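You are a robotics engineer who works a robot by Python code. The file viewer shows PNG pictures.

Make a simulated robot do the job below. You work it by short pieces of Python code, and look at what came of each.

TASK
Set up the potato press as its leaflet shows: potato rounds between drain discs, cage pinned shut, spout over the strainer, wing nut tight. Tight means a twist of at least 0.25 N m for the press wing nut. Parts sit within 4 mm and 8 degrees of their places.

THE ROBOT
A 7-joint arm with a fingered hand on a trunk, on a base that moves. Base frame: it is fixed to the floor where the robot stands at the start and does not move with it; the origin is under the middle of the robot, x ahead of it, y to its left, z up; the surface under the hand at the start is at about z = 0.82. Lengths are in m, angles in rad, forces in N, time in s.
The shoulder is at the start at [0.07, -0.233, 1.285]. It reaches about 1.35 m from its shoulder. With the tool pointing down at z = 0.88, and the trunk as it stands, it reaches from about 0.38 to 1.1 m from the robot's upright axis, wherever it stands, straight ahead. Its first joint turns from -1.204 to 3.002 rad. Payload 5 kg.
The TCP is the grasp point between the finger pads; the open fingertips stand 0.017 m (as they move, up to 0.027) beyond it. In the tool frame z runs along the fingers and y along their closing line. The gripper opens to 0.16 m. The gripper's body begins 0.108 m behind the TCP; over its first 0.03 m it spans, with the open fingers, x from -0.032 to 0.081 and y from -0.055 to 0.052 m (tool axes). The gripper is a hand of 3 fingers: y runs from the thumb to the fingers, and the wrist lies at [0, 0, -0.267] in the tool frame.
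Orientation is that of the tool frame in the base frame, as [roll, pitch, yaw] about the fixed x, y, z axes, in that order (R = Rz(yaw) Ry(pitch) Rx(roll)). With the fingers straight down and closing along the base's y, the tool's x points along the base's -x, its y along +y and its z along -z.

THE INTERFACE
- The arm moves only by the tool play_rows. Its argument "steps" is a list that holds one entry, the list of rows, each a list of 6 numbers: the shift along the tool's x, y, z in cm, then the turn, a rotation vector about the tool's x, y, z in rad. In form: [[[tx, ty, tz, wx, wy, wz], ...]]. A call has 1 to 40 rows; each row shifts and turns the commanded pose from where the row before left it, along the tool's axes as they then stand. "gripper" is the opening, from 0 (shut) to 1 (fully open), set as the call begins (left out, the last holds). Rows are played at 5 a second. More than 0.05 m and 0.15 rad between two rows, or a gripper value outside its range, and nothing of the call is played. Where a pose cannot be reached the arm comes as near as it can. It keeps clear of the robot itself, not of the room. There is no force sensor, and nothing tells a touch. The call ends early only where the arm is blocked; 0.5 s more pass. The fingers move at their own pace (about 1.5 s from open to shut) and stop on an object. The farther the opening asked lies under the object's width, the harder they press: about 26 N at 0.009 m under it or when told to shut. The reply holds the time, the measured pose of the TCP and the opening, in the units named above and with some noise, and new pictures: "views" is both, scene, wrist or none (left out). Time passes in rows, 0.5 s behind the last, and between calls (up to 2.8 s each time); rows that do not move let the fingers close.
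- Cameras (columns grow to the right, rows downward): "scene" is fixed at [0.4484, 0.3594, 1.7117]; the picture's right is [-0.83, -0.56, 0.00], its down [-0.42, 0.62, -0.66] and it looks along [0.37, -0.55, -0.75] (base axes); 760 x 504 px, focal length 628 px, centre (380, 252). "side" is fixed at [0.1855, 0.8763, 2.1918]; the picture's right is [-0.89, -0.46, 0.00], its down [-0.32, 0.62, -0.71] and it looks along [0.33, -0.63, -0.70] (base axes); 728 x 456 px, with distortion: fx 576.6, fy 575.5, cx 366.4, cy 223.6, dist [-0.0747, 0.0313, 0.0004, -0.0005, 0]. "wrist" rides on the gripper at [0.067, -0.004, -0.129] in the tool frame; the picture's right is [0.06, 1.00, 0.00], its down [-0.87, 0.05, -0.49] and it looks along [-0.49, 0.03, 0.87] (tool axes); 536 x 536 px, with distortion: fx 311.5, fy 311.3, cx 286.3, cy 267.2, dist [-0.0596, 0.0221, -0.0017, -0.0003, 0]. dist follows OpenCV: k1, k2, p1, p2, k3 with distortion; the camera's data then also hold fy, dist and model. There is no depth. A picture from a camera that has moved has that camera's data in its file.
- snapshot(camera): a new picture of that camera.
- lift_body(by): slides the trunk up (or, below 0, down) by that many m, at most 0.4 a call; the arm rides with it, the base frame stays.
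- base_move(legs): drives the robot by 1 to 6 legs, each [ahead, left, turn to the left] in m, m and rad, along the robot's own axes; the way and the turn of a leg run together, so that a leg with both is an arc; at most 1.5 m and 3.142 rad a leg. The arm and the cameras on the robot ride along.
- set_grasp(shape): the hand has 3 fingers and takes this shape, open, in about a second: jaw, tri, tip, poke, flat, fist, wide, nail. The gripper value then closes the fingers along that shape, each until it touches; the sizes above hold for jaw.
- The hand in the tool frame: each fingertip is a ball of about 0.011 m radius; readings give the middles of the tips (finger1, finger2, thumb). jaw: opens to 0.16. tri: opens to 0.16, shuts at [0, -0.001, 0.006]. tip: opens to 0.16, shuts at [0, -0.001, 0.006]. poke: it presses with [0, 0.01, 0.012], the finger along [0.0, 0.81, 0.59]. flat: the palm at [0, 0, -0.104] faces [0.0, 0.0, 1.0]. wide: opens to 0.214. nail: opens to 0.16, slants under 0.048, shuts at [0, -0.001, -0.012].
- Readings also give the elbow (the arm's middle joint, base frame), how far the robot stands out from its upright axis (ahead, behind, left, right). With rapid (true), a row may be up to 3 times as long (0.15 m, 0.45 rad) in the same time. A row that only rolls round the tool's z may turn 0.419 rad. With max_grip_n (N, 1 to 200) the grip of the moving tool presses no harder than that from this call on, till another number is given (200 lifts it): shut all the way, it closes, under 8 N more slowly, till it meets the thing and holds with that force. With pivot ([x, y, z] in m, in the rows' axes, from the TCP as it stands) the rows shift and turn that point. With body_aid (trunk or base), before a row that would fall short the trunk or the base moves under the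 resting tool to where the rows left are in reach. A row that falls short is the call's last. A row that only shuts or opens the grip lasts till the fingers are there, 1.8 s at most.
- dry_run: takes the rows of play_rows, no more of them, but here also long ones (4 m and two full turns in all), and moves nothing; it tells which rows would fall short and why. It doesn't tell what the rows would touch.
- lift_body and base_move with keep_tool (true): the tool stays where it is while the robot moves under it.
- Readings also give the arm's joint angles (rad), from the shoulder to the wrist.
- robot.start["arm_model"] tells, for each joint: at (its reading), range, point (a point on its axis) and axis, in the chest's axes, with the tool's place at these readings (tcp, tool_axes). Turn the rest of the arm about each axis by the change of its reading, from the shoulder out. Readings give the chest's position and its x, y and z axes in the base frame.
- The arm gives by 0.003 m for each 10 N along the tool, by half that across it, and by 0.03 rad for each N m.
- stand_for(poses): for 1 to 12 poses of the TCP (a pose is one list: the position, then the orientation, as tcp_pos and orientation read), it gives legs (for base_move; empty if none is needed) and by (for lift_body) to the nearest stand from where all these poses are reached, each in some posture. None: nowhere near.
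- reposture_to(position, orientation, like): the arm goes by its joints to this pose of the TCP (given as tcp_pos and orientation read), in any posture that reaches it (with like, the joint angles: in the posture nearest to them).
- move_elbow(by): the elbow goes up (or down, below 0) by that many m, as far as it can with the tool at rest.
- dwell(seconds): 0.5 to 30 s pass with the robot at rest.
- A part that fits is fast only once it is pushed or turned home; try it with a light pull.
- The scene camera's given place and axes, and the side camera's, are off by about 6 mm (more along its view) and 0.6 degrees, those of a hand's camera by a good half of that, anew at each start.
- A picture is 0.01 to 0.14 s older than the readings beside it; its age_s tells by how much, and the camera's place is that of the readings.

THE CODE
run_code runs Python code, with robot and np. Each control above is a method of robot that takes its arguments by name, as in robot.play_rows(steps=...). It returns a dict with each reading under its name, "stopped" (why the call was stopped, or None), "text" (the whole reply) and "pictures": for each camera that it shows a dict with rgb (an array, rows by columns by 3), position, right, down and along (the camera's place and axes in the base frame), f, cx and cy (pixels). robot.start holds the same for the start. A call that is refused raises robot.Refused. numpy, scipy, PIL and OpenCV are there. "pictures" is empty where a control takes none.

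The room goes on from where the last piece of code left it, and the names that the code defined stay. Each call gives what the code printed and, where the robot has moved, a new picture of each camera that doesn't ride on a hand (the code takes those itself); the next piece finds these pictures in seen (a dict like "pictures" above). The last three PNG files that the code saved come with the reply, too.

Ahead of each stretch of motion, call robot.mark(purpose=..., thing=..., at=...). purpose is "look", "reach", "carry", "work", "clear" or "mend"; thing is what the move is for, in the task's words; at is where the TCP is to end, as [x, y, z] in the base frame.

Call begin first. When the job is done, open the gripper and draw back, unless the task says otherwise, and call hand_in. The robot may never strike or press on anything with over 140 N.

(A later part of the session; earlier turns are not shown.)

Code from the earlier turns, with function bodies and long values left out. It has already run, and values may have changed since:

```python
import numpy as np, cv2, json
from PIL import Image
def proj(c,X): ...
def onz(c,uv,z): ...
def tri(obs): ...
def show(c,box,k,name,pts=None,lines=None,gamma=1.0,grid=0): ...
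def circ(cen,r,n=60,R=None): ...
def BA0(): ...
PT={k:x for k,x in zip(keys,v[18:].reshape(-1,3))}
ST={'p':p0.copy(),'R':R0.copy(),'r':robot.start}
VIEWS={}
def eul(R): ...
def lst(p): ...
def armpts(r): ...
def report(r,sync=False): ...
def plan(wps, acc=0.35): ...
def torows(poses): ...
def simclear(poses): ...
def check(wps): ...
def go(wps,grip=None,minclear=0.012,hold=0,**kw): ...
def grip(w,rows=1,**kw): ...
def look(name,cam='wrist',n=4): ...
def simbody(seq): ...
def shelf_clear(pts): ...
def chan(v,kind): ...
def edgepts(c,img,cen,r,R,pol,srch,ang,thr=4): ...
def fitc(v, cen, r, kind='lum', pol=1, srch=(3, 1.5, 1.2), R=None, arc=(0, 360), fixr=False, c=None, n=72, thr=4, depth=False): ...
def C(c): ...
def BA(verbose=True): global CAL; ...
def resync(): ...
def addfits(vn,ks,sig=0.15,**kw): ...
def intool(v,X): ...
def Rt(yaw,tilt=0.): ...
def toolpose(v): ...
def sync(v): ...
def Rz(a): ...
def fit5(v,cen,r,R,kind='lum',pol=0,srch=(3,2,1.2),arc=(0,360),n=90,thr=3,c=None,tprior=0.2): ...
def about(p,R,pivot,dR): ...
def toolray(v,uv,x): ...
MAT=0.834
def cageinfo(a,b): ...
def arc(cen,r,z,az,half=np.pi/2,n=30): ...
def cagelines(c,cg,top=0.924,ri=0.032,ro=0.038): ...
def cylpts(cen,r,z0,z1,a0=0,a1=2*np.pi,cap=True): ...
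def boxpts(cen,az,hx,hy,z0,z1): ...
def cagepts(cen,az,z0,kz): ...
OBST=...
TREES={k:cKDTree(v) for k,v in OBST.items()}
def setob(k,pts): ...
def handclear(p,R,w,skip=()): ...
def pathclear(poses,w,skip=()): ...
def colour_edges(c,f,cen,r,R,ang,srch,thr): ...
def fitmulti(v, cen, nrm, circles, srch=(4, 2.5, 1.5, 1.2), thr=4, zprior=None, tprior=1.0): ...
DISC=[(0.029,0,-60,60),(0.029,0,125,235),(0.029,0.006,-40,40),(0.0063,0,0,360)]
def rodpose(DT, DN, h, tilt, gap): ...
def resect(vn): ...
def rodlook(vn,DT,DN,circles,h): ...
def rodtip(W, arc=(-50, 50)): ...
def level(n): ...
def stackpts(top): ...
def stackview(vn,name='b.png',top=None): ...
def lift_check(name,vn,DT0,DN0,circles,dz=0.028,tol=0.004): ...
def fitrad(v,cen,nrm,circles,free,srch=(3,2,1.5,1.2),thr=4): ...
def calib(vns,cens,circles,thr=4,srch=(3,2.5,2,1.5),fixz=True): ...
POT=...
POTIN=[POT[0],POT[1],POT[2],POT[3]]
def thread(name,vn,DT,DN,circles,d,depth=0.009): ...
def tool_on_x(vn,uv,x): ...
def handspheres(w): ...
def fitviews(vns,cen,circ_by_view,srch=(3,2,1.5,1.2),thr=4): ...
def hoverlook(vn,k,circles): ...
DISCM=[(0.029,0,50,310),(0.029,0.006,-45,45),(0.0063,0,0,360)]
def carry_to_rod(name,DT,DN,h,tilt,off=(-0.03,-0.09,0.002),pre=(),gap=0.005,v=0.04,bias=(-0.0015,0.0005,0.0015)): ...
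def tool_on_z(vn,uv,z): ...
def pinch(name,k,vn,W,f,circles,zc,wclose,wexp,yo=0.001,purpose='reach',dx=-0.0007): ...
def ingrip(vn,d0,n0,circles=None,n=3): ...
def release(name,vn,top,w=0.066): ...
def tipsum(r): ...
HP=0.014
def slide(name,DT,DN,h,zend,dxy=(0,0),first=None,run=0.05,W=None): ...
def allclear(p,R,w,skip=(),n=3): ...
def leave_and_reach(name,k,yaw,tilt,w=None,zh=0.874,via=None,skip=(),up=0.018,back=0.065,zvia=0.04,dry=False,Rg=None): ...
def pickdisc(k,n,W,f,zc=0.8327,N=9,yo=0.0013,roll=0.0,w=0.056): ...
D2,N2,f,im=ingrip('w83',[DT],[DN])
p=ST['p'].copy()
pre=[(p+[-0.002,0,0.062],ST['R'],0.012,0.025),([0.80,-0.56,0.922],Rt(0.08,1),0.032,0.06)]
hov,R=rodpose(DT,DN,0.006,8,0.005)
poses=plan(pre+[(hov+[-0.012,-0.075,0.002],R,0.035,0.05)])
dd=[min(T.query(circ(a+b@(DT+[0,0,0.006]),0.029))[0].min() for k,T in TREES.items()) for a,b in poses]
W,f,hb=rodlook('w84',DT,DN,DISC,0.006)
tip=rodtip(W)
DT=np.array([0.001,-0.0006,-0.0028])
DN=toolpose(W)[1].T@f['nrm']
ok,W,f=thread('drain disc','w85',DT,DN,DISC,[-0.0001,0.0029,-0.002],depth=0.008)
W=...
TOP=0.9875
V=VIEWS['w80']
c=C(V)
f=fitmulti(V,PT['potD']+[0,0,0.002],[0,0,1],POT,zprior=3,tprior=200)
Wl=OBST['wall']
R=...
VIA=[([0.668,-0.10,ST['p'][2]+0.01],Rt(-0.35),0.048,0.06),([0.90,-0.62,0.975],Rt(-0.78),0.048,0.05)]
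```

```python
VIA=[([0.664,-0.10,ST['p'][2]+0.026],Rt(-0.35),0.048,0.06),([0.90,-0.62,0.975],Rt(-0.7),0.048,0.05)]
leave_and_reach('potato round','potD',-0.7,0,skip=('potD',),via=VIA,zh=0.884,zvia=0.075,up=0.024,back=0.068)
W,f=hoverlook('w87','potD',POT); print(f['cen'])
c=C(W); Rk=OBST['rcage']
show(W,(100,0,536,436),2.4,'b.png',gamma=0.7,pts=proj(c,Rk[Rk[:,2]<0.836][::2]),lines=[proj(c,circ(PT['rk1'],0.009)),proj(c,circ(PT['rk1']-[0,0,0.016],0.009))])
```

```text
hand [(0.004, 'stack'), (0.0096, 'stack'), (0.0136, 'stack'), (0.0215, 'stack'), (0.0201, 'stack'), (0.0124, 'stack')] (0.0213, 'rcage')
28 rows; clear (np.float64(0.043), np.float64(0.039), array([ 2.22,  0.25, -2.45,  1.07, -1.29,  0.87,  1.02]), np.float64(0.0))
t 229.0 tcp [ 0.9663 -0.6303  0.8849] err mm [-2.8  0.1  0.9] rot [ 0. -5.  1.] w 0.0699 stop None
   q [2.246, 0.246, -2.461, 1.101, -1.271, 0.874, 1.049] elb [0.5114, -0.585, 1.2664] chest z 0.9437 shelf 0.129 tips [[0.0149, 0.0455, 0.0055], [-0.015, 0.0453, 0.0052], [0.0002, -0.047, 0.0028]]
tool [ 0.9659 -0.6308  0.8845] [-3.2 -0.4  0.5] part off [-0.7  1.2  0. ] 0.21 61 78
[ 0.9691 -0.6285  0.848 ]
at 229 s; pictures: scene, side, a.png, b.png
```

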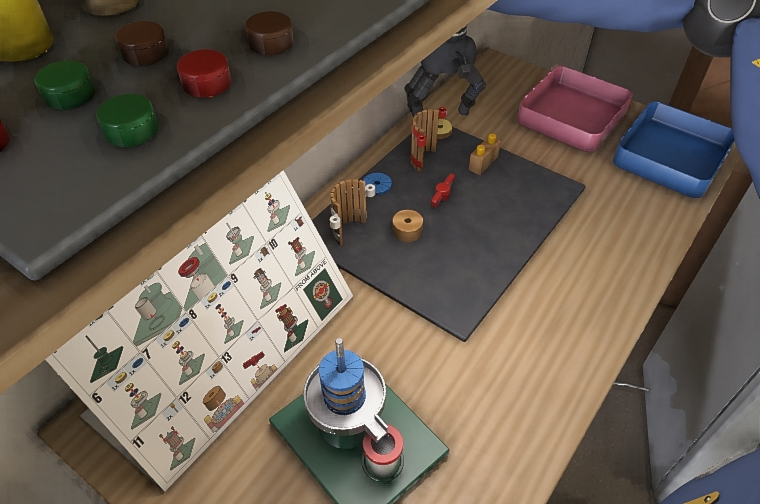

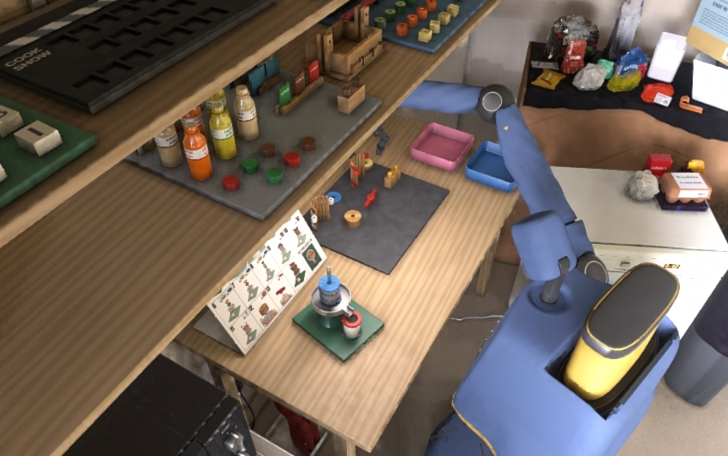

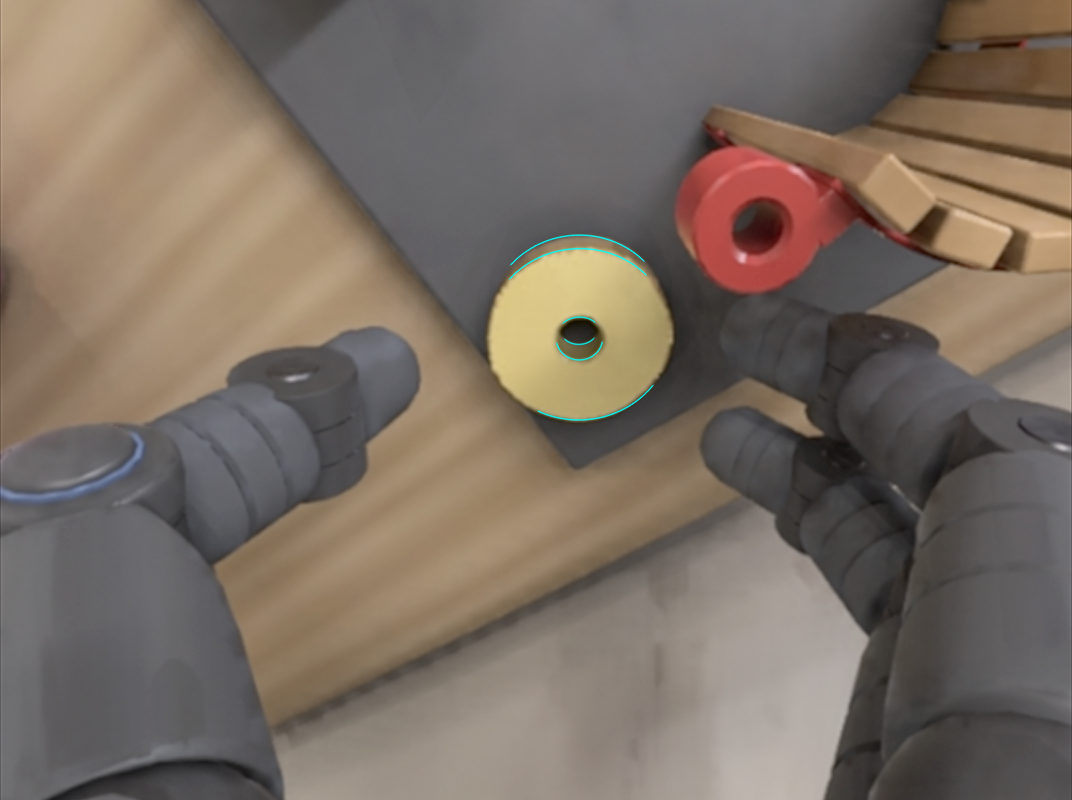

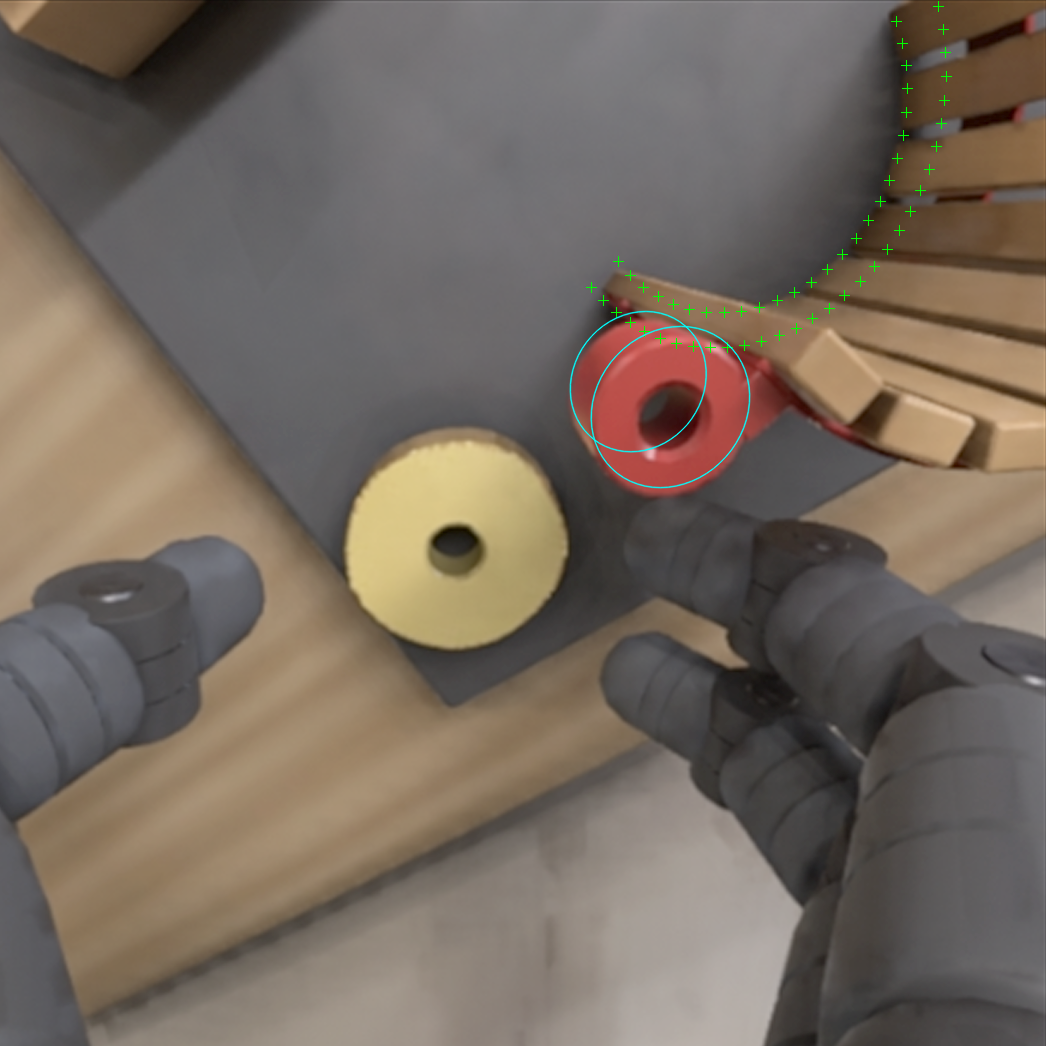

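```python
def pinch(name,k,vn,W,f,circles,zc,wclose,wexp,yo=0.001,purpose='reach',dx=0,w=None):
    sync(W); Rg=ST['R'].copy(); cen=np.r_[f['cen'][:2],PT[k][2]]; Rg_y=np.r_[Rg[:2,1],0]
    tgt=np.r_[cen[:2],zc]-Rg_y*yo+[dx,0,0]+np.r_[Rg[:2,2],0]*0.004
    robot.mark(purpose=purpose,thing=name,at=lst(tgt))
    go([(np.r_[tgt[:2],0.86],Rg,0.014),(tgt,Rg,0.009)],grip=w)
    r=grip(wclose,rows=3,max_grip_n=5)
    W=look(vn,n=2); p,R=toolpose(W); g=fitmulti(W,cen,[0,0,1],circles,zprior=1,tprior=60)
    DT0=intool(W,g['cen']); DN0=R.T@g['nrm']; print('pinched',p,g['cen'],DT0,DN0,g['n'],g['tot'])
    show(W,(170,100,410,350),3,'c.png',gamma=0.7,lines=g['L'])
    return abs(r['width']-wexp)<0.0035 and g['n']>0.55*g['tot'],DT0,DN0
ok,DT0,DN0=pinch('potato round','potD','w88',W,f,POT,0.834,0.036,0.046,yo=0.0005,w=0.056)
if ok:
    setob('potD',None)
    ok,DT,DN=lift_check('potato round','w89',DT0,DN0,POT,dz=0.02)
print(ok)
if ok:
    sync(VIEWS['w89']); p=ST['p'].copy(); DN=np.array([0,0.02,-1.]); DN/=np.linalg.norm(DN)
    pre=[(p+[0,0,0.115],ST['R'],0.025,0.03),([0.83,-0.50,0.985],Rt(-0.55,2),0.045,0.08)]
    carry_to_rod('potato round',DT,DN,HP,8,off=(-0.012,-0.085,0.002),pre=pre,v=0.045,gap=0.005,bias=(-0.001,0.0,0.0))
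    W,f,hb=rodlook('w90',DT,DN,POT,HP); tip=rodtip(W)
    if tip is not None: print('d',((tip-hb)*1000).round(1))
```

```text
6 rows; clear (np.float64(0.135), np.float64(0.135), array([ 2.2 ,  0.28, -2.43,  1.14, -1.23,  0.81,  1.11]), np.float64(0.0))
t 230.7 tcp [ 0.9694 -0.6281  0.8369] err mm [0.7 0.8 2.9] rot [-1. -4.  1.] w 0.0553 stop None
   q [2.196, 0.276, -2.419, 1.14, -1.239, 0.799, 1.1] elb [0.518, -0.6032, 1.242] chest z 0.943 shelf 0.157 tips [[0.0151, 0.0364, -0.0053], [-0.0153, 0.0374, -0.0053], [0.0006, -0.0391, -0.0089]]
t 231.8 tcp [ 0.9698 -0.6289  0.8328] err mm [ 1.1 -0.  -1.2] rot [-1. -4.  1.] w 0.0467 stop None
   q [2.194, 0.279, -2.416, 1.147, -1.236, 0.792, 1.105] elb [0.5174, -0.6024, 1.2434] chest z 0.9429 shelf 0.159 tips [[0.0146, 0.0332, -0.0121], [-0.0143, 0.0329, -0.0124], [0.0007, -0.0359, -0.0107]]
pinched [ 0.9696 -0.6291  0.8346] [ 0.9697 -0.6281  0.8482] [ 0.0005  0.0008 -0.0136] [ 0.0023  0.0407 -0.9992] 60 81
3 rows; clear (np.float64(0.148), np.float64(0.148), array([ 2.21,  0.27, -2.43,  1.12, -1.26,  0.83,  1.08]), np.float64(0.0))
t 232.9 tcp [ 0.9703 -0.6285  0.8556] err mm [1.6 0.4 1.6] rot [ 0. -5.  1.] w 0.0468 stop None
   q [2.211, 0.267, -2.424, 1.121, -1.26, 0.82, 1.075] elb [0.5168, -0.598, 1.252] chest z 0.9448 shelf 0.147 tips [[0.0146, 0.0332, -0.0121], [-0.0153, 0.0323, -0.011], [-0.0006, -0.0356, -0.0119]]
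in tool [-0.0006  0.0011 -0.0125] [ 0.0071  0.091  -0.9958] 0.26 60 77 w 0.0468
True
hand (0.0219, 'rcage', 2)
27 rows; clear (np.float64(0.019), np.float64(0.012), array([ 2.61, -0.1 , -1.71,  1.6 , -1.23,  0.88,  1.74]), np.float64(0.0))
t 238.6 tcp [0.7289 0.0393 1.0557] err mm [-1.7  3.7 -1.9] rot [-1.  2. -6.] w 0.0465 stop None
   q [2.62, -0.108, -1.723, 1.604, -1.199, 0.881, 1.761] elb [0.4266, -0.3252, 1.4226] chest z 0.9448 shelf 0.038 tips [[0.0146, 0.0332, -0.0121], [-0.0153, 0.0323, -0.011], [-0.0006, -0.0356, -0.0119]]
tool [0.7304 0.0385 1.0564] [-0.2  2.8 -1.2]
part [0.7291 0.0393 1.07  ] [-0.1318  0.0695  0.9888] 0.16 60 73 in tool [-0.0004  0.0008 -0.0136] was [-0.0006  0.0011 -0.0125] 
underside - rod tip mm [-1.6  2.2  4.9]
strainer off [0.9 0.3 0. ] 61
tip off mm [ 0.6 -0.1  0. ] 13 0.08
d [ 2.2 -2.3 -4.9]
at 239 s; pictures: scene, side, c.png, a.png, b.png
```

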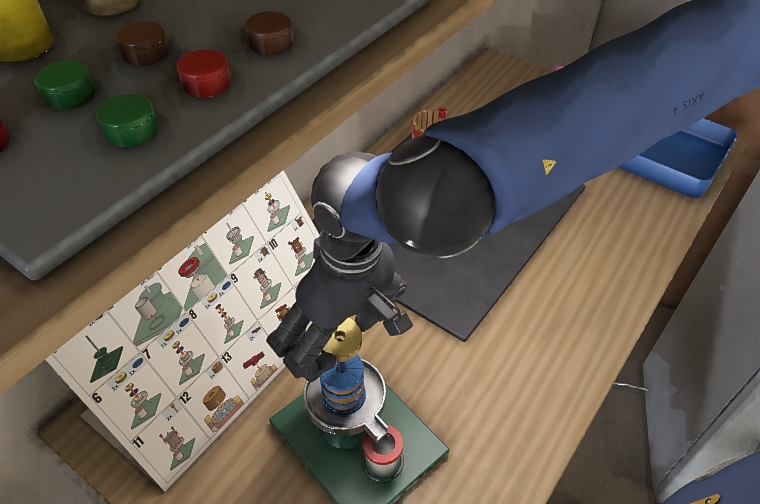

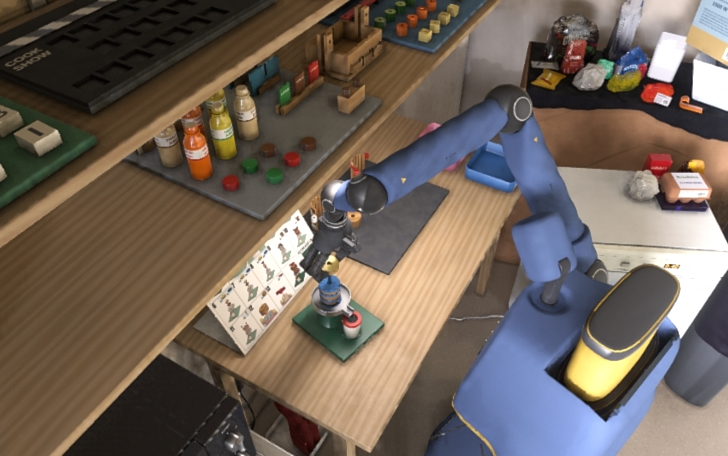

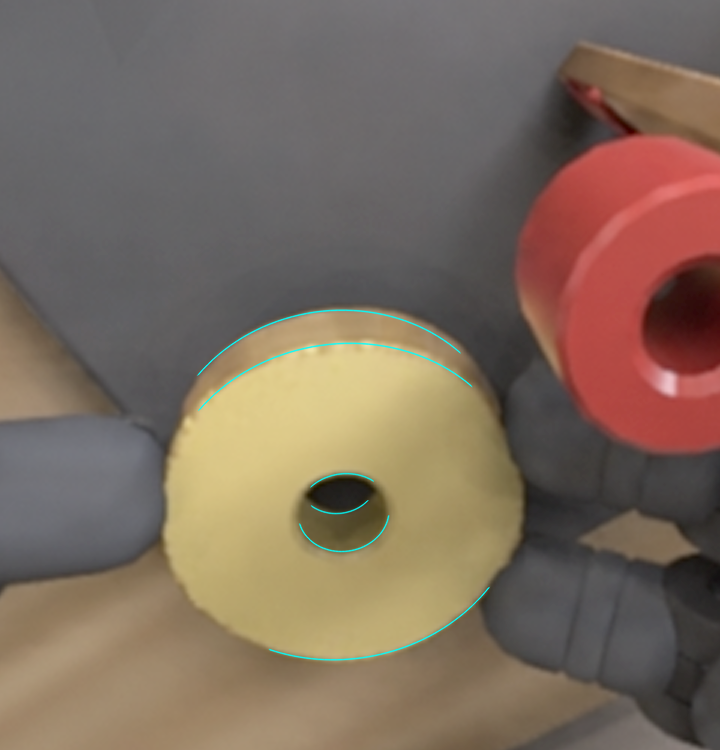

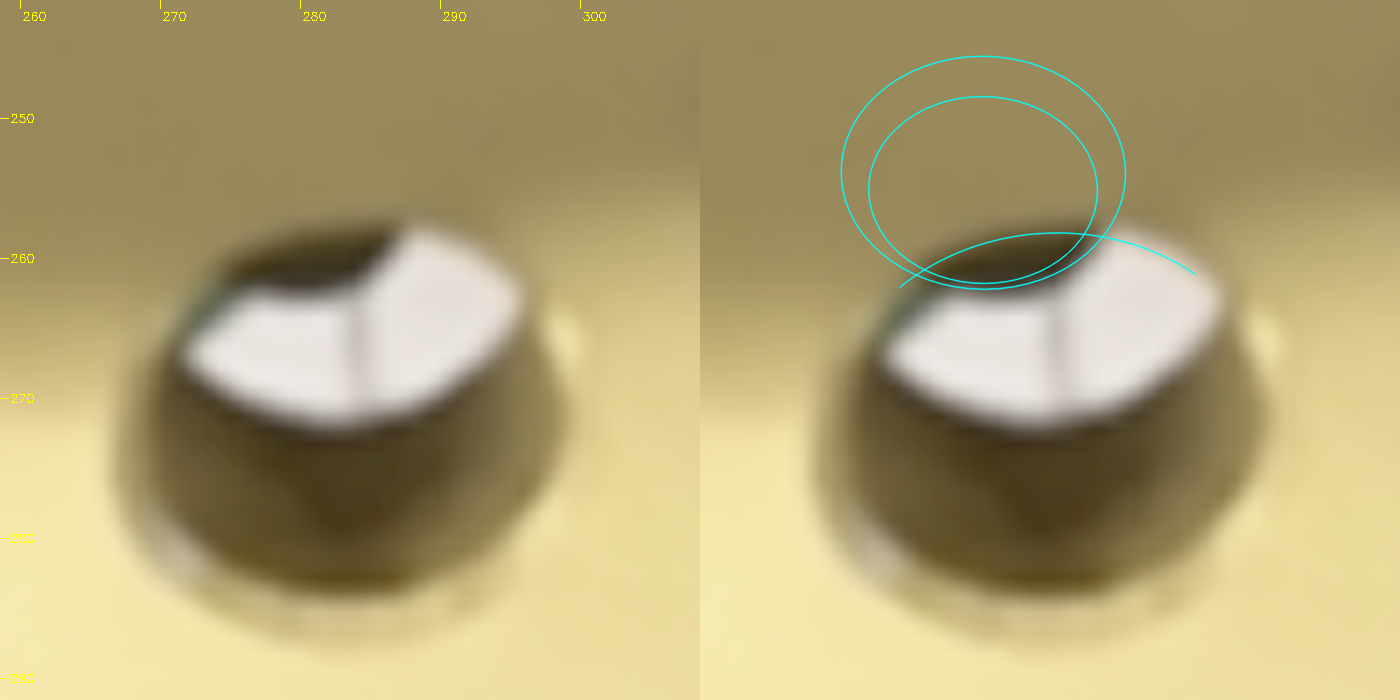

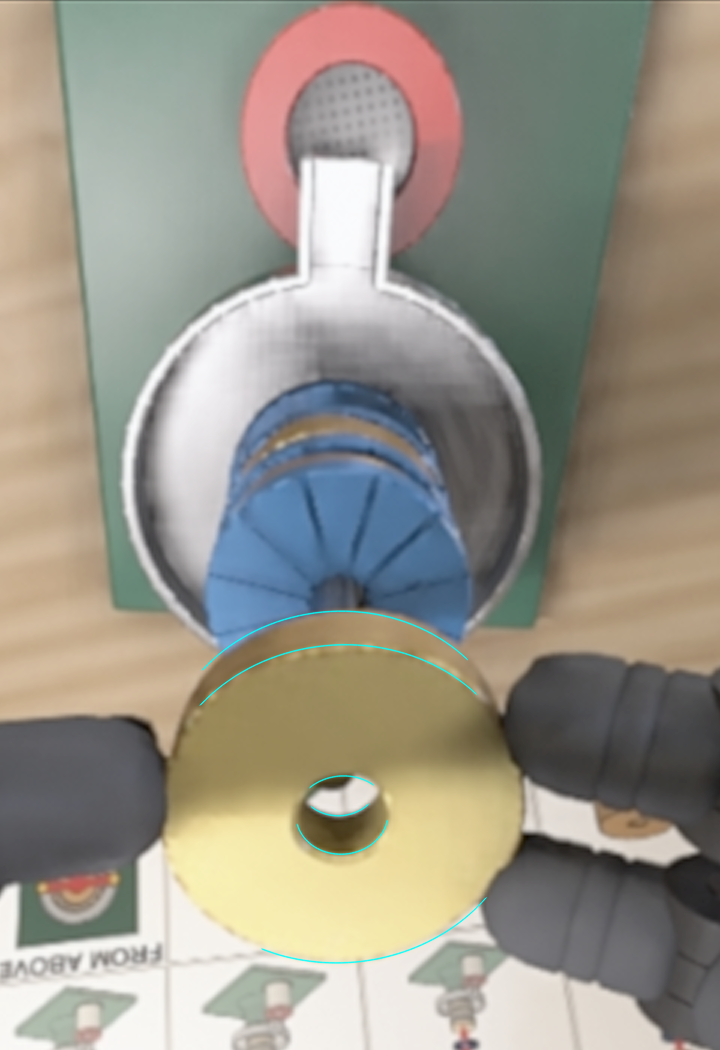

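```python
DT=intool(W,f['cen']); DN=toolpose(W)[1].T@f['nrm']; print(DN)
ok,W,f=thread('potato round','w91',DT,DN,POTIN,[0.002,-0.0022,-0.005],depth=0.008); print(ok)
if ok:
    slide('potato round',DT,DN,HP,0.990,dxy=(0.0003,0.0),run=0.035,W=W)
    W=release('potato round','w92',1.002,w=0.070)
```

```text
[ 0.0047  0.0508 -0.9987]
5 rows; clear (np.float64(0.034), np.float64(0.025), array([ 2.6 , -0.1 , -1.72,  1.62, -1.19,  0.86,  1.77]), np.float64(0.0))
t 239.9 tcp [0.7321 0.0357 1.0438] err mm [-0.5  2.3 -0.8] rot [-1.  2. -4.] w 0.0465 stop None
   q [2.599, -0.103, -1.723, 1.621, -1.192, 0.859, 1.773] elb [0.4344, -0.3348, 1.4175] chest z 0.9448 shelf 0.041 tips [[0.0146, 0.0332, -0.0121], [-0.0153, 0.0323, -0.011], [-0.0006, -0.0356, -0.0119]]
in tool [-0.0012  0.0009 -0.0121] [ 0.0393  0.0854 -0.9956] 49 59 cmd err [ 0.3  2.4 -2.6] cen [0.7326 0.0366 1.0542]
True
7 rows; clear (np.float64(0.038), np.float64(0.029), array([ 2.48, -0.08, -1.72,  1.64, -1.15,  0.87,  1.81]), np.float64(0.0))
t 242.5 tcp [0.7331 0.0351 0.9893] err mm [ 1.1  1.2 -3.3] rot [-4. -2. -1.] w 0.0465 stop None
   q [2.482, -0.087, -1.723, 1.642, -1.148, 0.874, 1.81] elb [0.484, -0.3613, 1.3812] chest z 0.9453 shelf 0.059 tips [[0.0146, 0.0332, -0.0121], [-0.0153, 0.0323, -0.011], [-0.0006, -0.0356, -0.0119]]
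t 244.1 tcp [0.7332 0.0352 0.9893] err mm [ 1.2  1.3 -3.3] rot [-4. -2. -1.] w 0.0701 stop None
   q [2.482, -0.089, -1.723, 1.642, -1.148, 0.874, 1.81] elb [0.484, -0.3613, 1.3812] chest z 0.9453 shelf 0.059 tips [[0.015, 0.046, 0.0053], [-0.0153, 0.0463, 0.0049], [0.0002, -0.0466, 0.0033]]
at 244 s; pictures: scene, side, c.png, a.png
```

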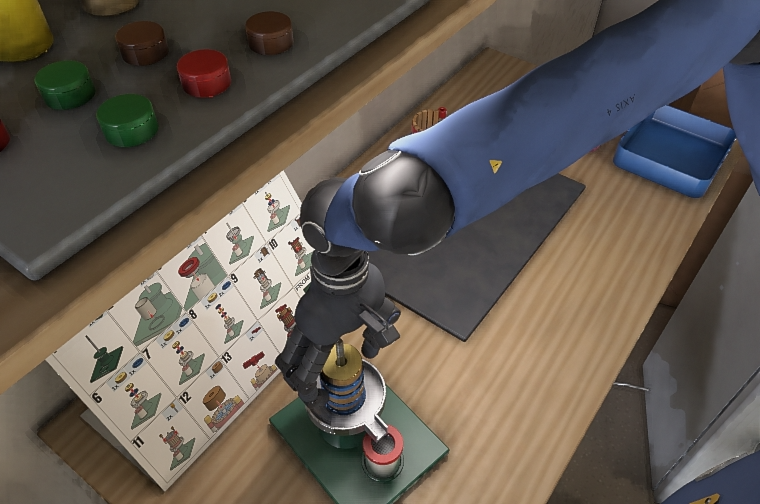

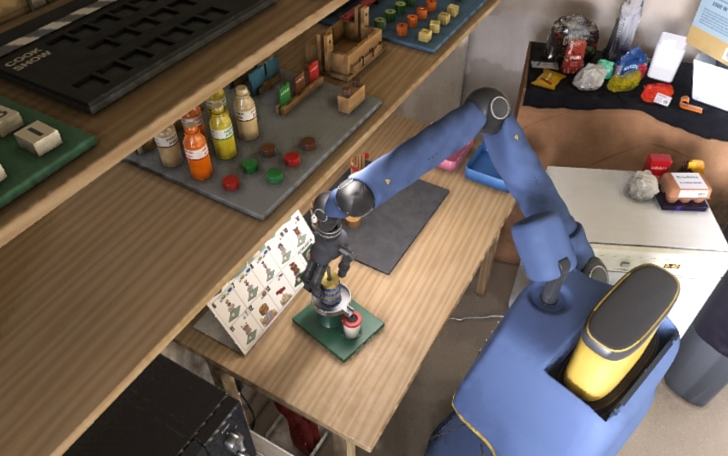

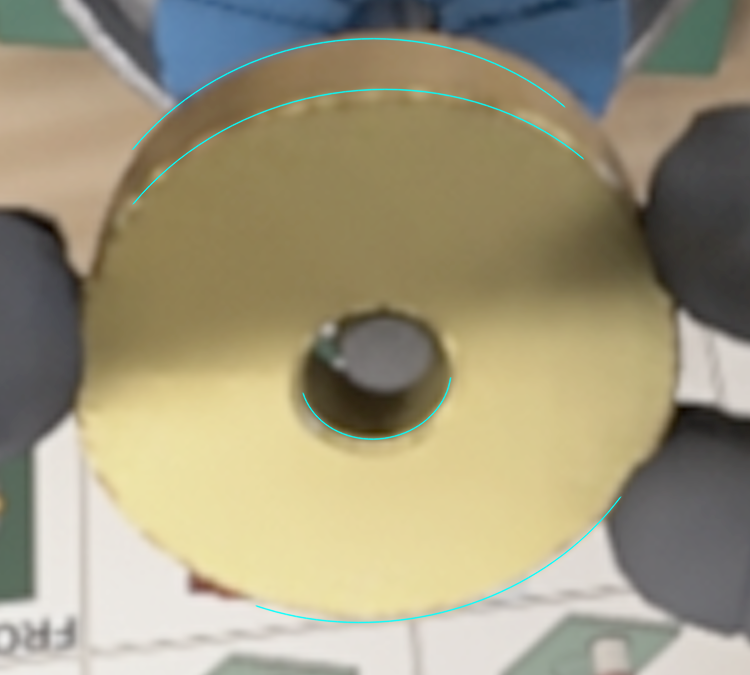

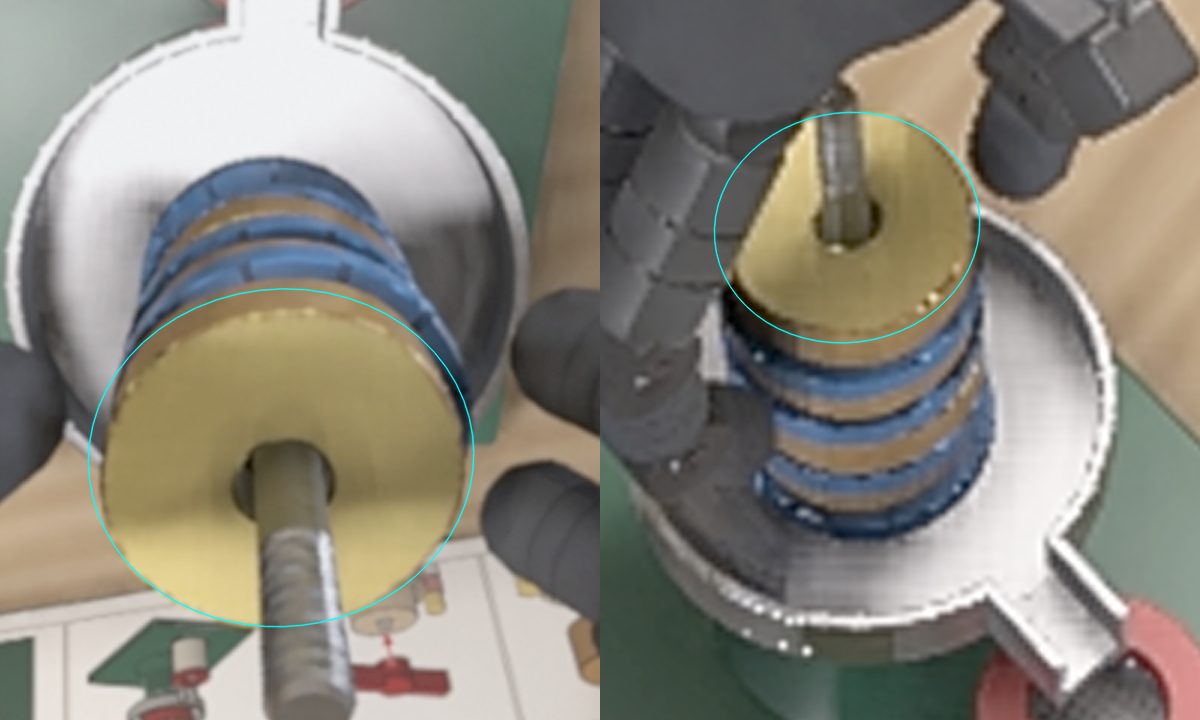

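```python
TOP=1.003; setob('stack',stackpts(TOP))
vis={}
for k in ('wk1','wk2','rk1','rk2'):
    for vn,V in VIEWS.items():
        if V['name']!='wrist': continue
        c=C(V); d=PT[k]-c['position']; z=d@c['along']
        if z<0.03: continue
        uv=proj(c,PT[k])[0]
        if 15<uv[0]<520 and 15<uv[1]<520 and np.linalg.norm(d)<0.33 and z/np.linalg.norm(d)>0.6: vis.setdefault(k,[]).append((vn,uv.round(0),round(np.linalg.norm(d),2)))
tiles=[]
for k in vis:
    row=[]
    for vn,uv,dist in vis[k]:
        V=VIEWS[vn]; s=int(311*0.02/dist*1.1); im=show(V,(uv[0]-s,uv[1]-s,uv[0]+s,uv[1]+s),60/s,None,gamma=0.8,lines=[proj(C(V),circ(PT[k],0.009))]); im=cv2.resize(im,(120,120)); cv2.putText(im,k+' '+vn,(2,12),0,0.4,(0,255,0),1); tiles.append(im)
while len(tiles)%14: tiles.append(np.zeros((120,120,3),np.uint8))
Image.fromarray(np.vstack([np.hstack(tiles[i:i+14]) for i in range(0,len(tiles),14)])).save('a.png')
```

```text
at 244 s; pictures: a.png
```

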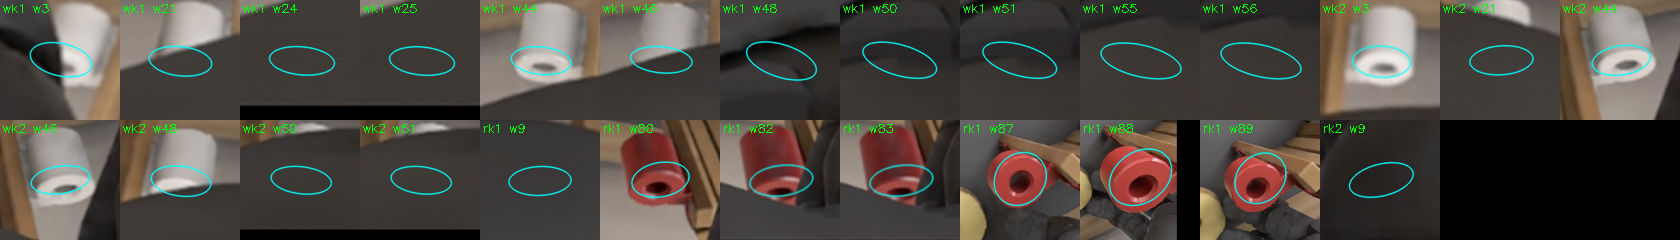

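```python
S=look('s92','scene',10); Sd=look('d92','side',10)
def holes(k,vns,z,r=0.004):
    o=[]; tiles=[]
    for vn in vns:
        V=VIEWS[vn]; cc=C(V); f2=fitc(V,np.r_[PT[k][:2],z],r,'r',pol=-1,srch=(4,3,2,1.5),fixr=True,thr=6)
        if f2:
            o.append((cc,f2['uv'])); print(k,vn,f2['cen'],f2['n']); s=int(cc['f']*0.016/np.linalg.norm(PT[k]-cc['position'])); uv=f2['uv']
            tiles.append(cv2.resize(show(V,(uv[0]-s,uv[1]-s,uv[0]+s,uv[1]+s),100/s,None,gamma=0.8,lines=[proj(cc,circ(f2['cen'],r)),proj(cc,circ(f2['cen'],0.009))]),(200,200)))
    print(k,tri(o)); return tri(o)[0],tiles
X1,t1=holes('rk1',['w80','w82','w87','w88','w89'],0.931)
X2,t2=holes('wk2',['w3','w44','w46','s67'],0.914)
X3,t3=holes('wk1',['w44','s67'],0.914)
X4,t4=holes('rk2',['s67','s60'],0.931)
T=t1+t2+t3+t4
while len(T)%7: T.append(np.zeros((200,200,3),np.uint8))
Image.fromarray(np.vstack([np.hstack(T[i:i+7]) for i in range(0,len(T),7)])).save('a.png')
```

```text
rk1 w80 [ 0.9439 -0.5803  0.931 ] 41
rk1 w82 [ 0.9423 -0.5807  0.931 ] 26
rk1 w87 [ 0.9421 -0.58    0.931 ] 43
rk1 w88 [ 0.9425 -0.5804  0.931 ] 15
rk1 w89 [ 0.9425 -0.5802  0.931 ] 5
rk1 (array([ 0.9424, -0.5804,  0.9313]), [array([ 1.1, -1.6]), array([0.9, 1.1]), array([-0.6,  2.2]), array([0.3, 0.7]), array([-0.9,  0.7])])
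wk2 w3 [ 0.9475 -0.2266  0.914 ] 42
wk2 w44 [ 0.9471 -0.226   0.914 ] 33
wk2 w46 [ 0.9468 -0.2263  0.914 ] 32
wk2 s67 [ 0.9465 -0.2256  0.914 ] 63
wk2 (array([ 0.9469, -0.2262,  0.914 ]), [array([ 0.5, -0.4]), array([-0.5, -0.1]), array([0.3, 0. ]), array([ 0. , -0.3])])
wk1 w44 [ 0.9427 -0.3264  0.914 ] 35
wk1 s67 [ 0.9423 -0.3254  0.914 ] 69
wk1 (array([ 0.9422, -0.3257,  0.9141]), [array([ 0.6, -0.4]), array([ 0.1, -0.1])])
rk2 s67 [ 0.9283 -0.4796  0.931 ] 68
rk2 s60 [ 0.9283 -0.4797  0.931 ] 69
rk2 (array([0.4554, 0.352 , 1.6937]), [array([-0., -0.]), array([0., 0.])])
at 244 s; pictures: a.png
```

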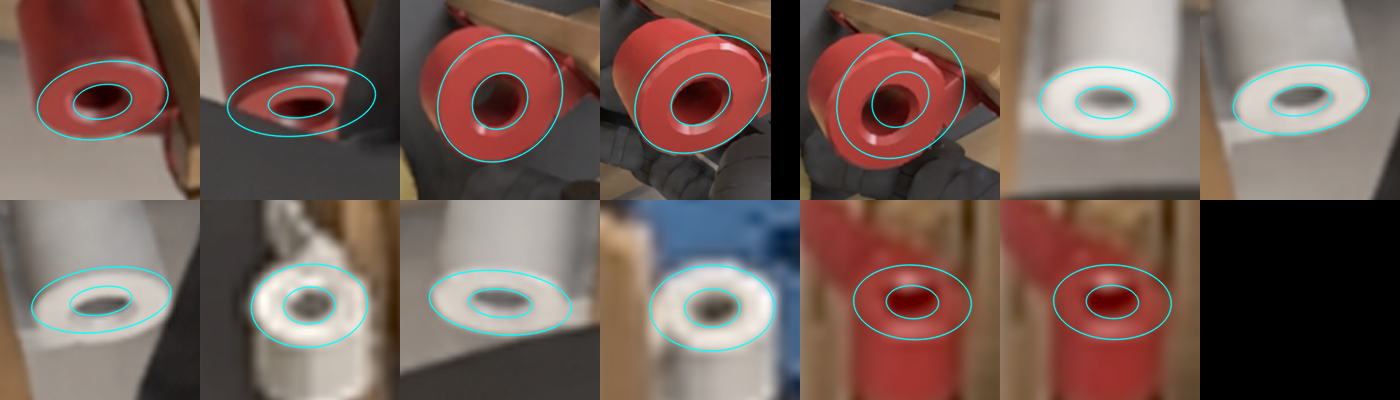

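```python
PT['rk1']=np.array([0.9424,-0.5804,0.931]); PT['rk2']=np.array([0.9288,-0.4808,0.931]); PT['wk1']=np.array([0.9423,-0.3261,0.914]); PT['wk2']=np.array([0.9469,-0.2262,0.914])
def cg(a,b): d=PT[b]-PT[a]; return ((PT[a]+PT[b])/2,np.arctan2(d[1],d[0])-np.pi/2,np.linalg.norm(d))
WC=cg('wk1','wk2'); RC=cg('rk1','rk2'); print(WC,RC)
setob('wcage',cagepts(WC[0],WC[1],MAT,0.080)); setob('rcage',cagepts(RC[0],RC[1],MAT,0.097))
print(PT['disc3'])
for vn in ['w44','w37']:
    V=VIEWS[vn]; f=fitc(V,PT['disc3'],0.029,'blue',srch=(4,2,1.2),fixr=True); print(vn,f['cen'],f['n'])
for yaw in (-0.15,-0.1,-0.05,0,0.05,0.1):
    R=Rt(yaw,0); print(yaw,[allclear(np.r_[PT['disc3'][:2],z]-R[:,1]*0.001,R,0.056,['disc3'],2) for z in [0.834,0.85,0.865,0.88,0.9]])
for yaw in (-1.15,-1.05,-0.95,0.9,1.0,1.1):
    R=Rt(yaw,0); print(yaw,min([allclear(np.r_[PT['disc3'][:2],z]-R[:,1]*0.001,R,0.056,['disc3'],2) for z in [0.834,0.85,0.865,0.88,0.9]]))
```

```text
(array([ 0.9446, -0.2762,  0.914 ]), np.float64(-0.04601354451829853), np.float64(0.10000584982889749)) (array([ 0.9356, -0.5306,  0.931 ]), np.float64(0.1357069254531167), np.float64(0.10052422593584098))
[ 0.9854 -0.4106  0.8399]
w44 [ 0.9851 -0.4105  0.8399] 66
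w37 [ 0.9837 -0.4105  0.8399] 45
-0.15 [[(3.1, 'rcage'), (17.0, 'wcage')], [(3.2, 'rcage'), (17.0, 'wcage')], [(3.2, 'rcage'), (17.0, 'wcage')], [(3.4, 'rcage'), (17.0, 'wcage')], [(11.8, 'rcage'), (21.4, 'wcage')]]
-0.1 [[(5.3, 'rcage'), (15.4, 'wcage')], [(5.4, 'rcage'), (15.0, 'wcage')], [(5.3, 'rcage'), (15.4, 'wcage')], [(5.6, 'rcage'), (15.4, 'wcage')], [(13.6, 'rcage'), (19.6, 'wcage')]]
-0.05 [[(7.9, 'rcage'), (12.9, 'wcage')], [(7.9, 'rcage'), (11.7, 'wcage')], [(7.9, 'rcage'), (12.6, 'wcage')], [(8.1, 'rcage'), (14.1, 'wcage')], [(15.6, 'rcage'), (17.4, 'wcage')]]
0 [[(9.9, 'wcage'), (10.6, 'rcage')], [(8.5, 'wcage'), (10.6, 'rcage')], [(9.6, 'wcage'), (10.6, 'rcage')], [(10.8, 'rcage'), (11.8, 'wcage')], [(15.4, 'wcage'), (17.9, 'rcage')]]
0.05 [[(7.1, 'wcage'), (13.6, 'rcage')], [(5.5, 'wcage'), (13.6, 'rcage')], [(6.7, 'wcage'), (13.6, 'rcage')], [(9.6, 'wcage'), (13.7, 'rcage')], [(13.7, 'wcage'), (20.4, 'rcage')]]
0.1 [[(4.8, 'wcage'), (16.8, 'rcage')], [(2.9, 'wcage'), (16.8, 'rcage')], [(4.3, 'wcage'), (16.8, 'rcage')], [(7.6, 'wcage'), (16.9, 'rcage')], [(12.4, 'wcage'), (23.1, 'rcage')]]
-1.15 [(0.3, 'wall'), (17.4, 'rcage')]
-1.05 [(2.5, 'wall'), (9.8, 'rcage')]
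-0.95 [(2.5, 'rcage'), (5.5, 'wall')]
0.9 [(6.0, 'wcage'), (8.7, 'wall')]
1.0 [(4.6, 'wall'), (12.1, 'wcage')]
1.1 [(1.1, 'wall'), (19.1, 'wcage')]
at 244 s; pictures: none, as the robot has not moved
```

```python
sync(VIEWS['w92'])
VIA=[([0.668,-0.09,ST['p'][2]+0.022],Rt(-0.22,2),0.048,0.06),([0.90,-0.405,0.958],Rt(-0.02),0.048,0.05)]
leave_and_reach('drain disc','disc3',-0.02,0,skip=('disc3',),via=VIA,zh=0.90,zvia=0.055,up=0.024,back=0.068)
W,f=hoverlook('w93','disc3',DISCM); print(f['cen'])
c=C(W); Rk=np.vstack([OBST['rcage'],OBST['wcage']])
show(W,(0,0,536,436),2.4,'b.png',gamma=0.7,pts=proj(c,Rk[Rk[:,2]<0.836][::2]),lines=[proj(c,circ(PT[k],0.009)) for k in ('rk2','wk1')])
```

```text
hand [(0.0047, 'stack'), (0.0054, 'stack'), (0.0084, 'stack'), (0.0166, 'stack'), (0.0154, 'stack'), (0.0051, 'stack')] (0.0162, 'wcage')
23 rows; clear (np.float64(0.046), np.float64(0.038), array([ 2.3 ,  0.08, -2.36,  1.23, -1.16,  0.91,  0.73]), np.float64(0.0))
t 249.0 tcp [ 0.9858 -0.4121  0.9011] err mm [ 0.4 -0.5  1.1] rot [-1. -3. -6.] w 0.0701 stop None
   q [2.309, 0.072, -2.365, 1.232, -1.15, 0.915, 0.742] elb [0.5342, -0.4851, 1.3011] chest z 0.9451 shelf 0.096 tips [[0.015, 0.046, 0.0053], [-0.0153, 0.0463, 0.0049], [0.0001, -0.0468, 0.005]]
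tool [ 0.9865 -0.4112  0.9015] [1.1 0.5 1.5] part off [ 1.1  0.2 -0.9] 0.16 87 96
[ 0.9865 -0.4104  0.839 ]
at 249 s; pictures: scene, side, a.png, b.png
```

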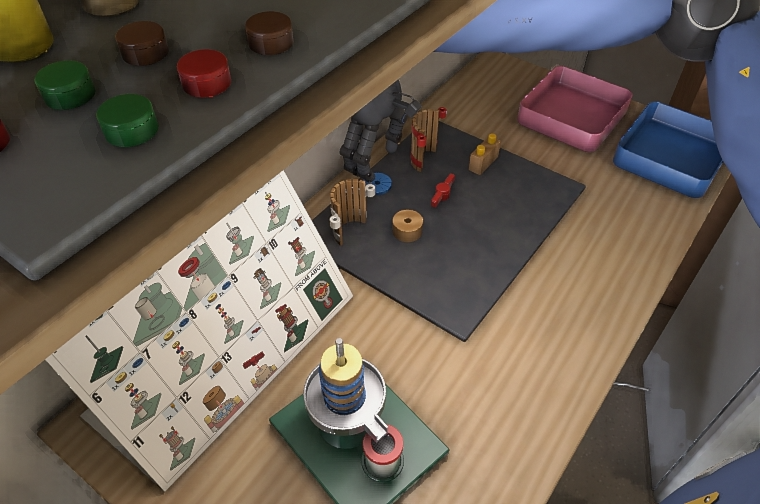

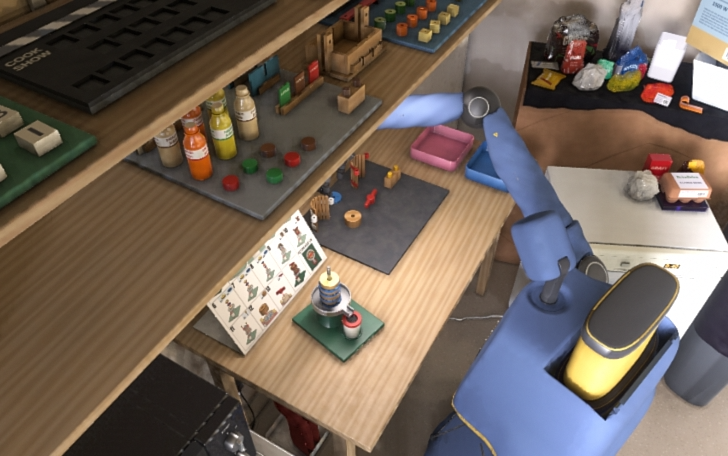

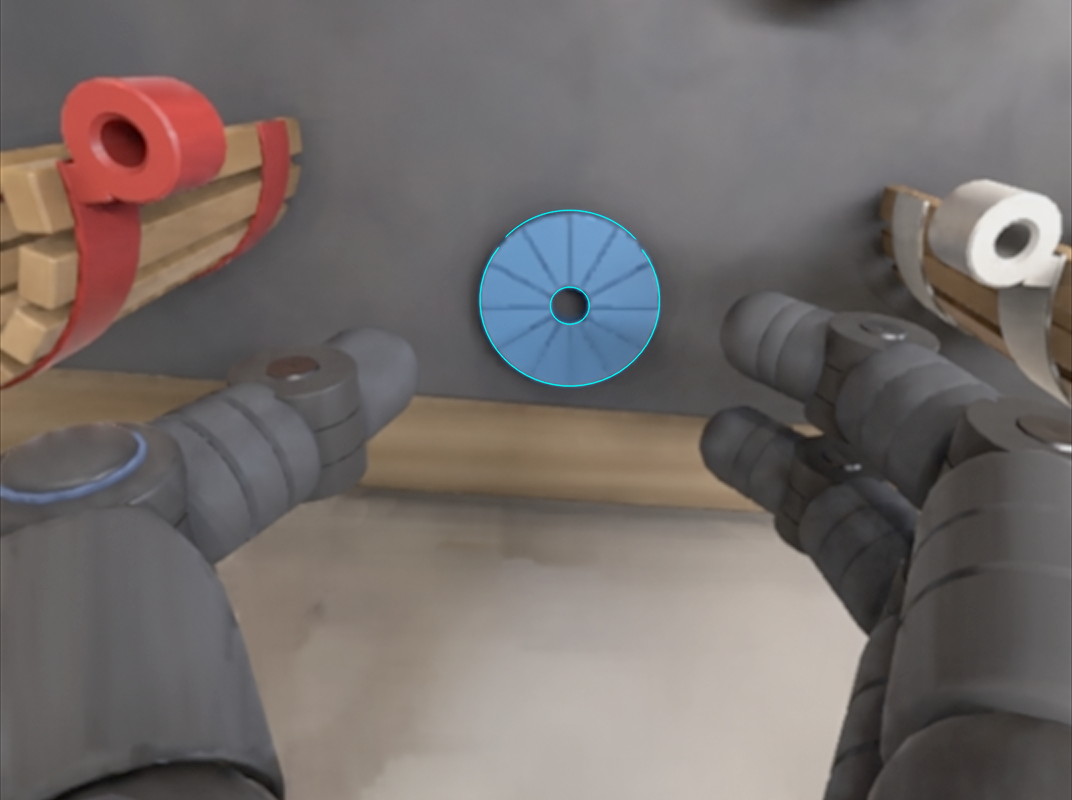

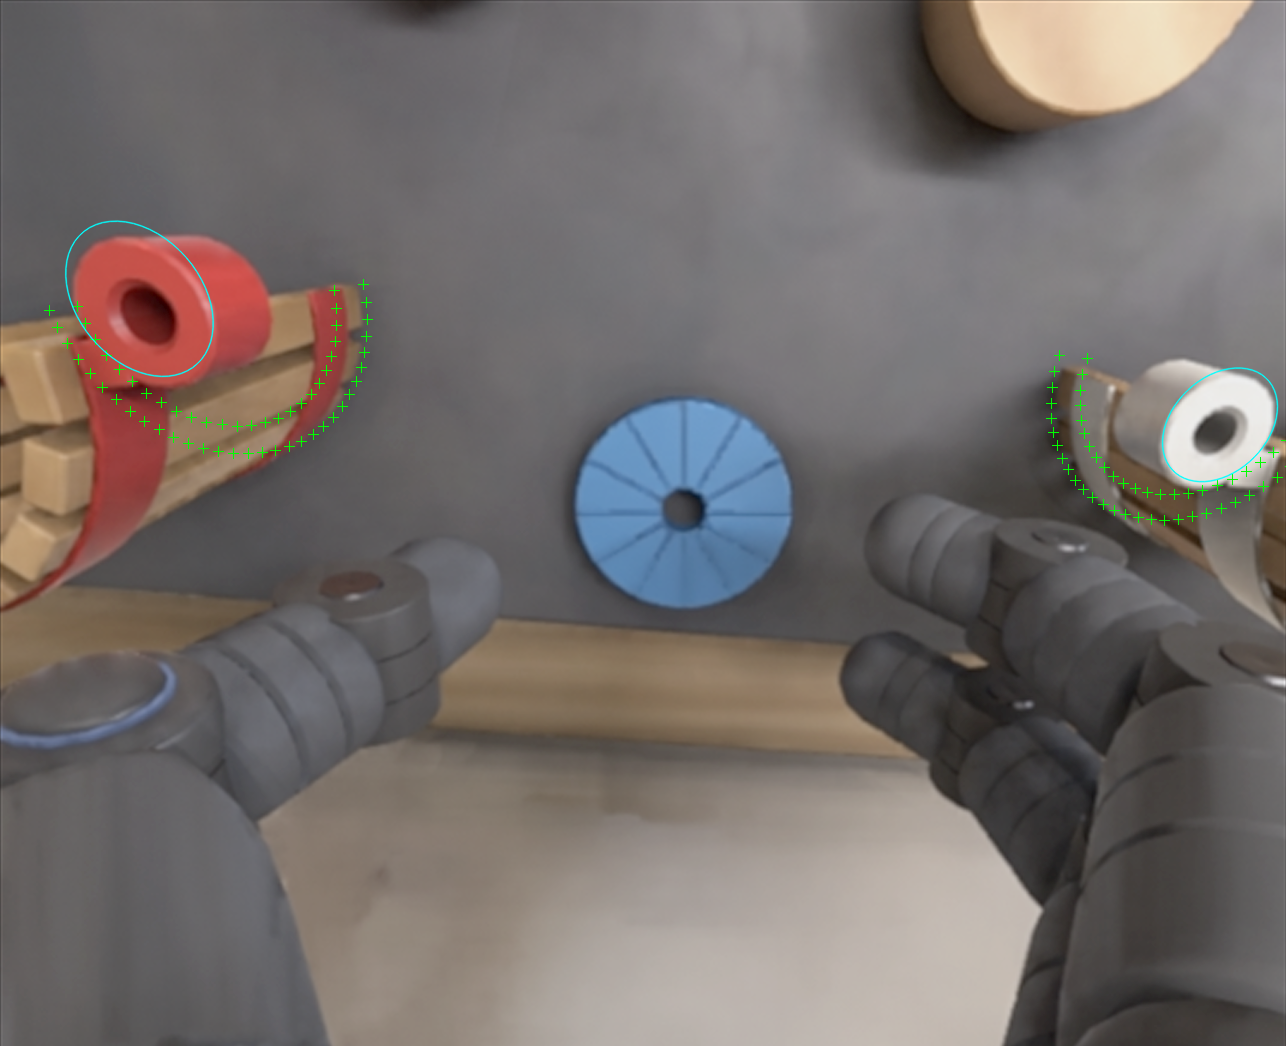

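```python
ok,DT,DN=pickdisc('disc3',94,W,f,zc=0.8333,roll=0.3); print(ok)
S=look('s95','scene',4); c=C(S)
show(S,(310,90,470,260),5,'b.png',gamma=0.7,lines=[proj(c,circ(PT[k],0.009)) for k in ('rk1','rk2','wk1','wk2')])
```

```text
tool y [ 0.02    0.9998 -0.0052] [(10.4, 'rcage'), (12.3, 'wcage'), (28.1, 'wall')]
8 rows; clear (np.float64(0.1), np.float64(0.1), array([ 2.24,  0.1 , -2.34,  1.29, -1.1 ,  0.81,  0.8 ]), np.float64(0.0))
t 250.9 tcp [ 0.9847 -0.4142  0.838 ] err mm [-1.8 -2.5  4.7] rot [ 3. -5. -6.] w 0.0552 stop None
   q [2.222, 0.124, -2.281, 1.283, -1.171, 0.775, 0.768] elb [0.5475, -0.5184, 1.2652] chest z 0.9451 shelf 0.132 tips [[0.0151, 0.038, -0.0052], [-0.0146, 0.0389, -0.0058], [0.0008, -0.0404, -0.0085]]
t 252.2 tcp [ 0.9835 -0.4127  0.8338] err mm [-3.  -1.   0.5] rot [ 5. -3. -6.] w 0.0483 stop None
   q [2.218, 0.126, -2.279, 1.286, -1.169, 0.773, 0.771] elb [0.5488, -0.5207, 1.2616] chest z 0.9448 shelf 0.134 tips [[0.0145, 0.0338, -0.0118], [-0.015, 0.0336, -0.0122], [-0.0002, -0.0368, -0.01]]
sum 0.0705
w94 tcp [ 0.9842 -0.4134  0.8338] [-0.0004  0.0011 -0.0049] [ 0.001 -0.001 -1.   ] 0.23 83 102 thumb edge [-0.0279 -0.0049] f1 -0.0049 f2 -0.0049
6 rows; clear (np.float64(0.129), np.float64(0.129), array([ 2.23,  0.11, -2.29,  1.26, -1.18,  0.81,  0.75]), np.float64(0.0))
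t 253.8 tcp [ 0.9847 -0.4145  0.8506] err mm [-1.8 -2.8  1.3] rot [-1. -1. -5.] w 0.0483 stop None
   q [2.234, 0.113, -2.288, 1.267, -1.189, 0.794, 0.75] elb [0.5464, -0.5135, 1.2707] chest z 0.9449 shelf 0.127 tips [[0.0152, 0.0344, -0.0103], [-0.0146, 0.0354, -0.011], [-0.0004, -0.0367, -0.0115]]
sum 0.0716
w95 tcp [ 0.9857 -0.4122  0.8498] [ 0.0001  0.0021 -0.0065] [-0.028  0.067 -0.997] 0.27 81 101 thumb edge [-0.0269 -0.0084] f1 -0.0051 f2 -0.0044
True
at 254 s; pictures: scene, side, a.png, b.png
```

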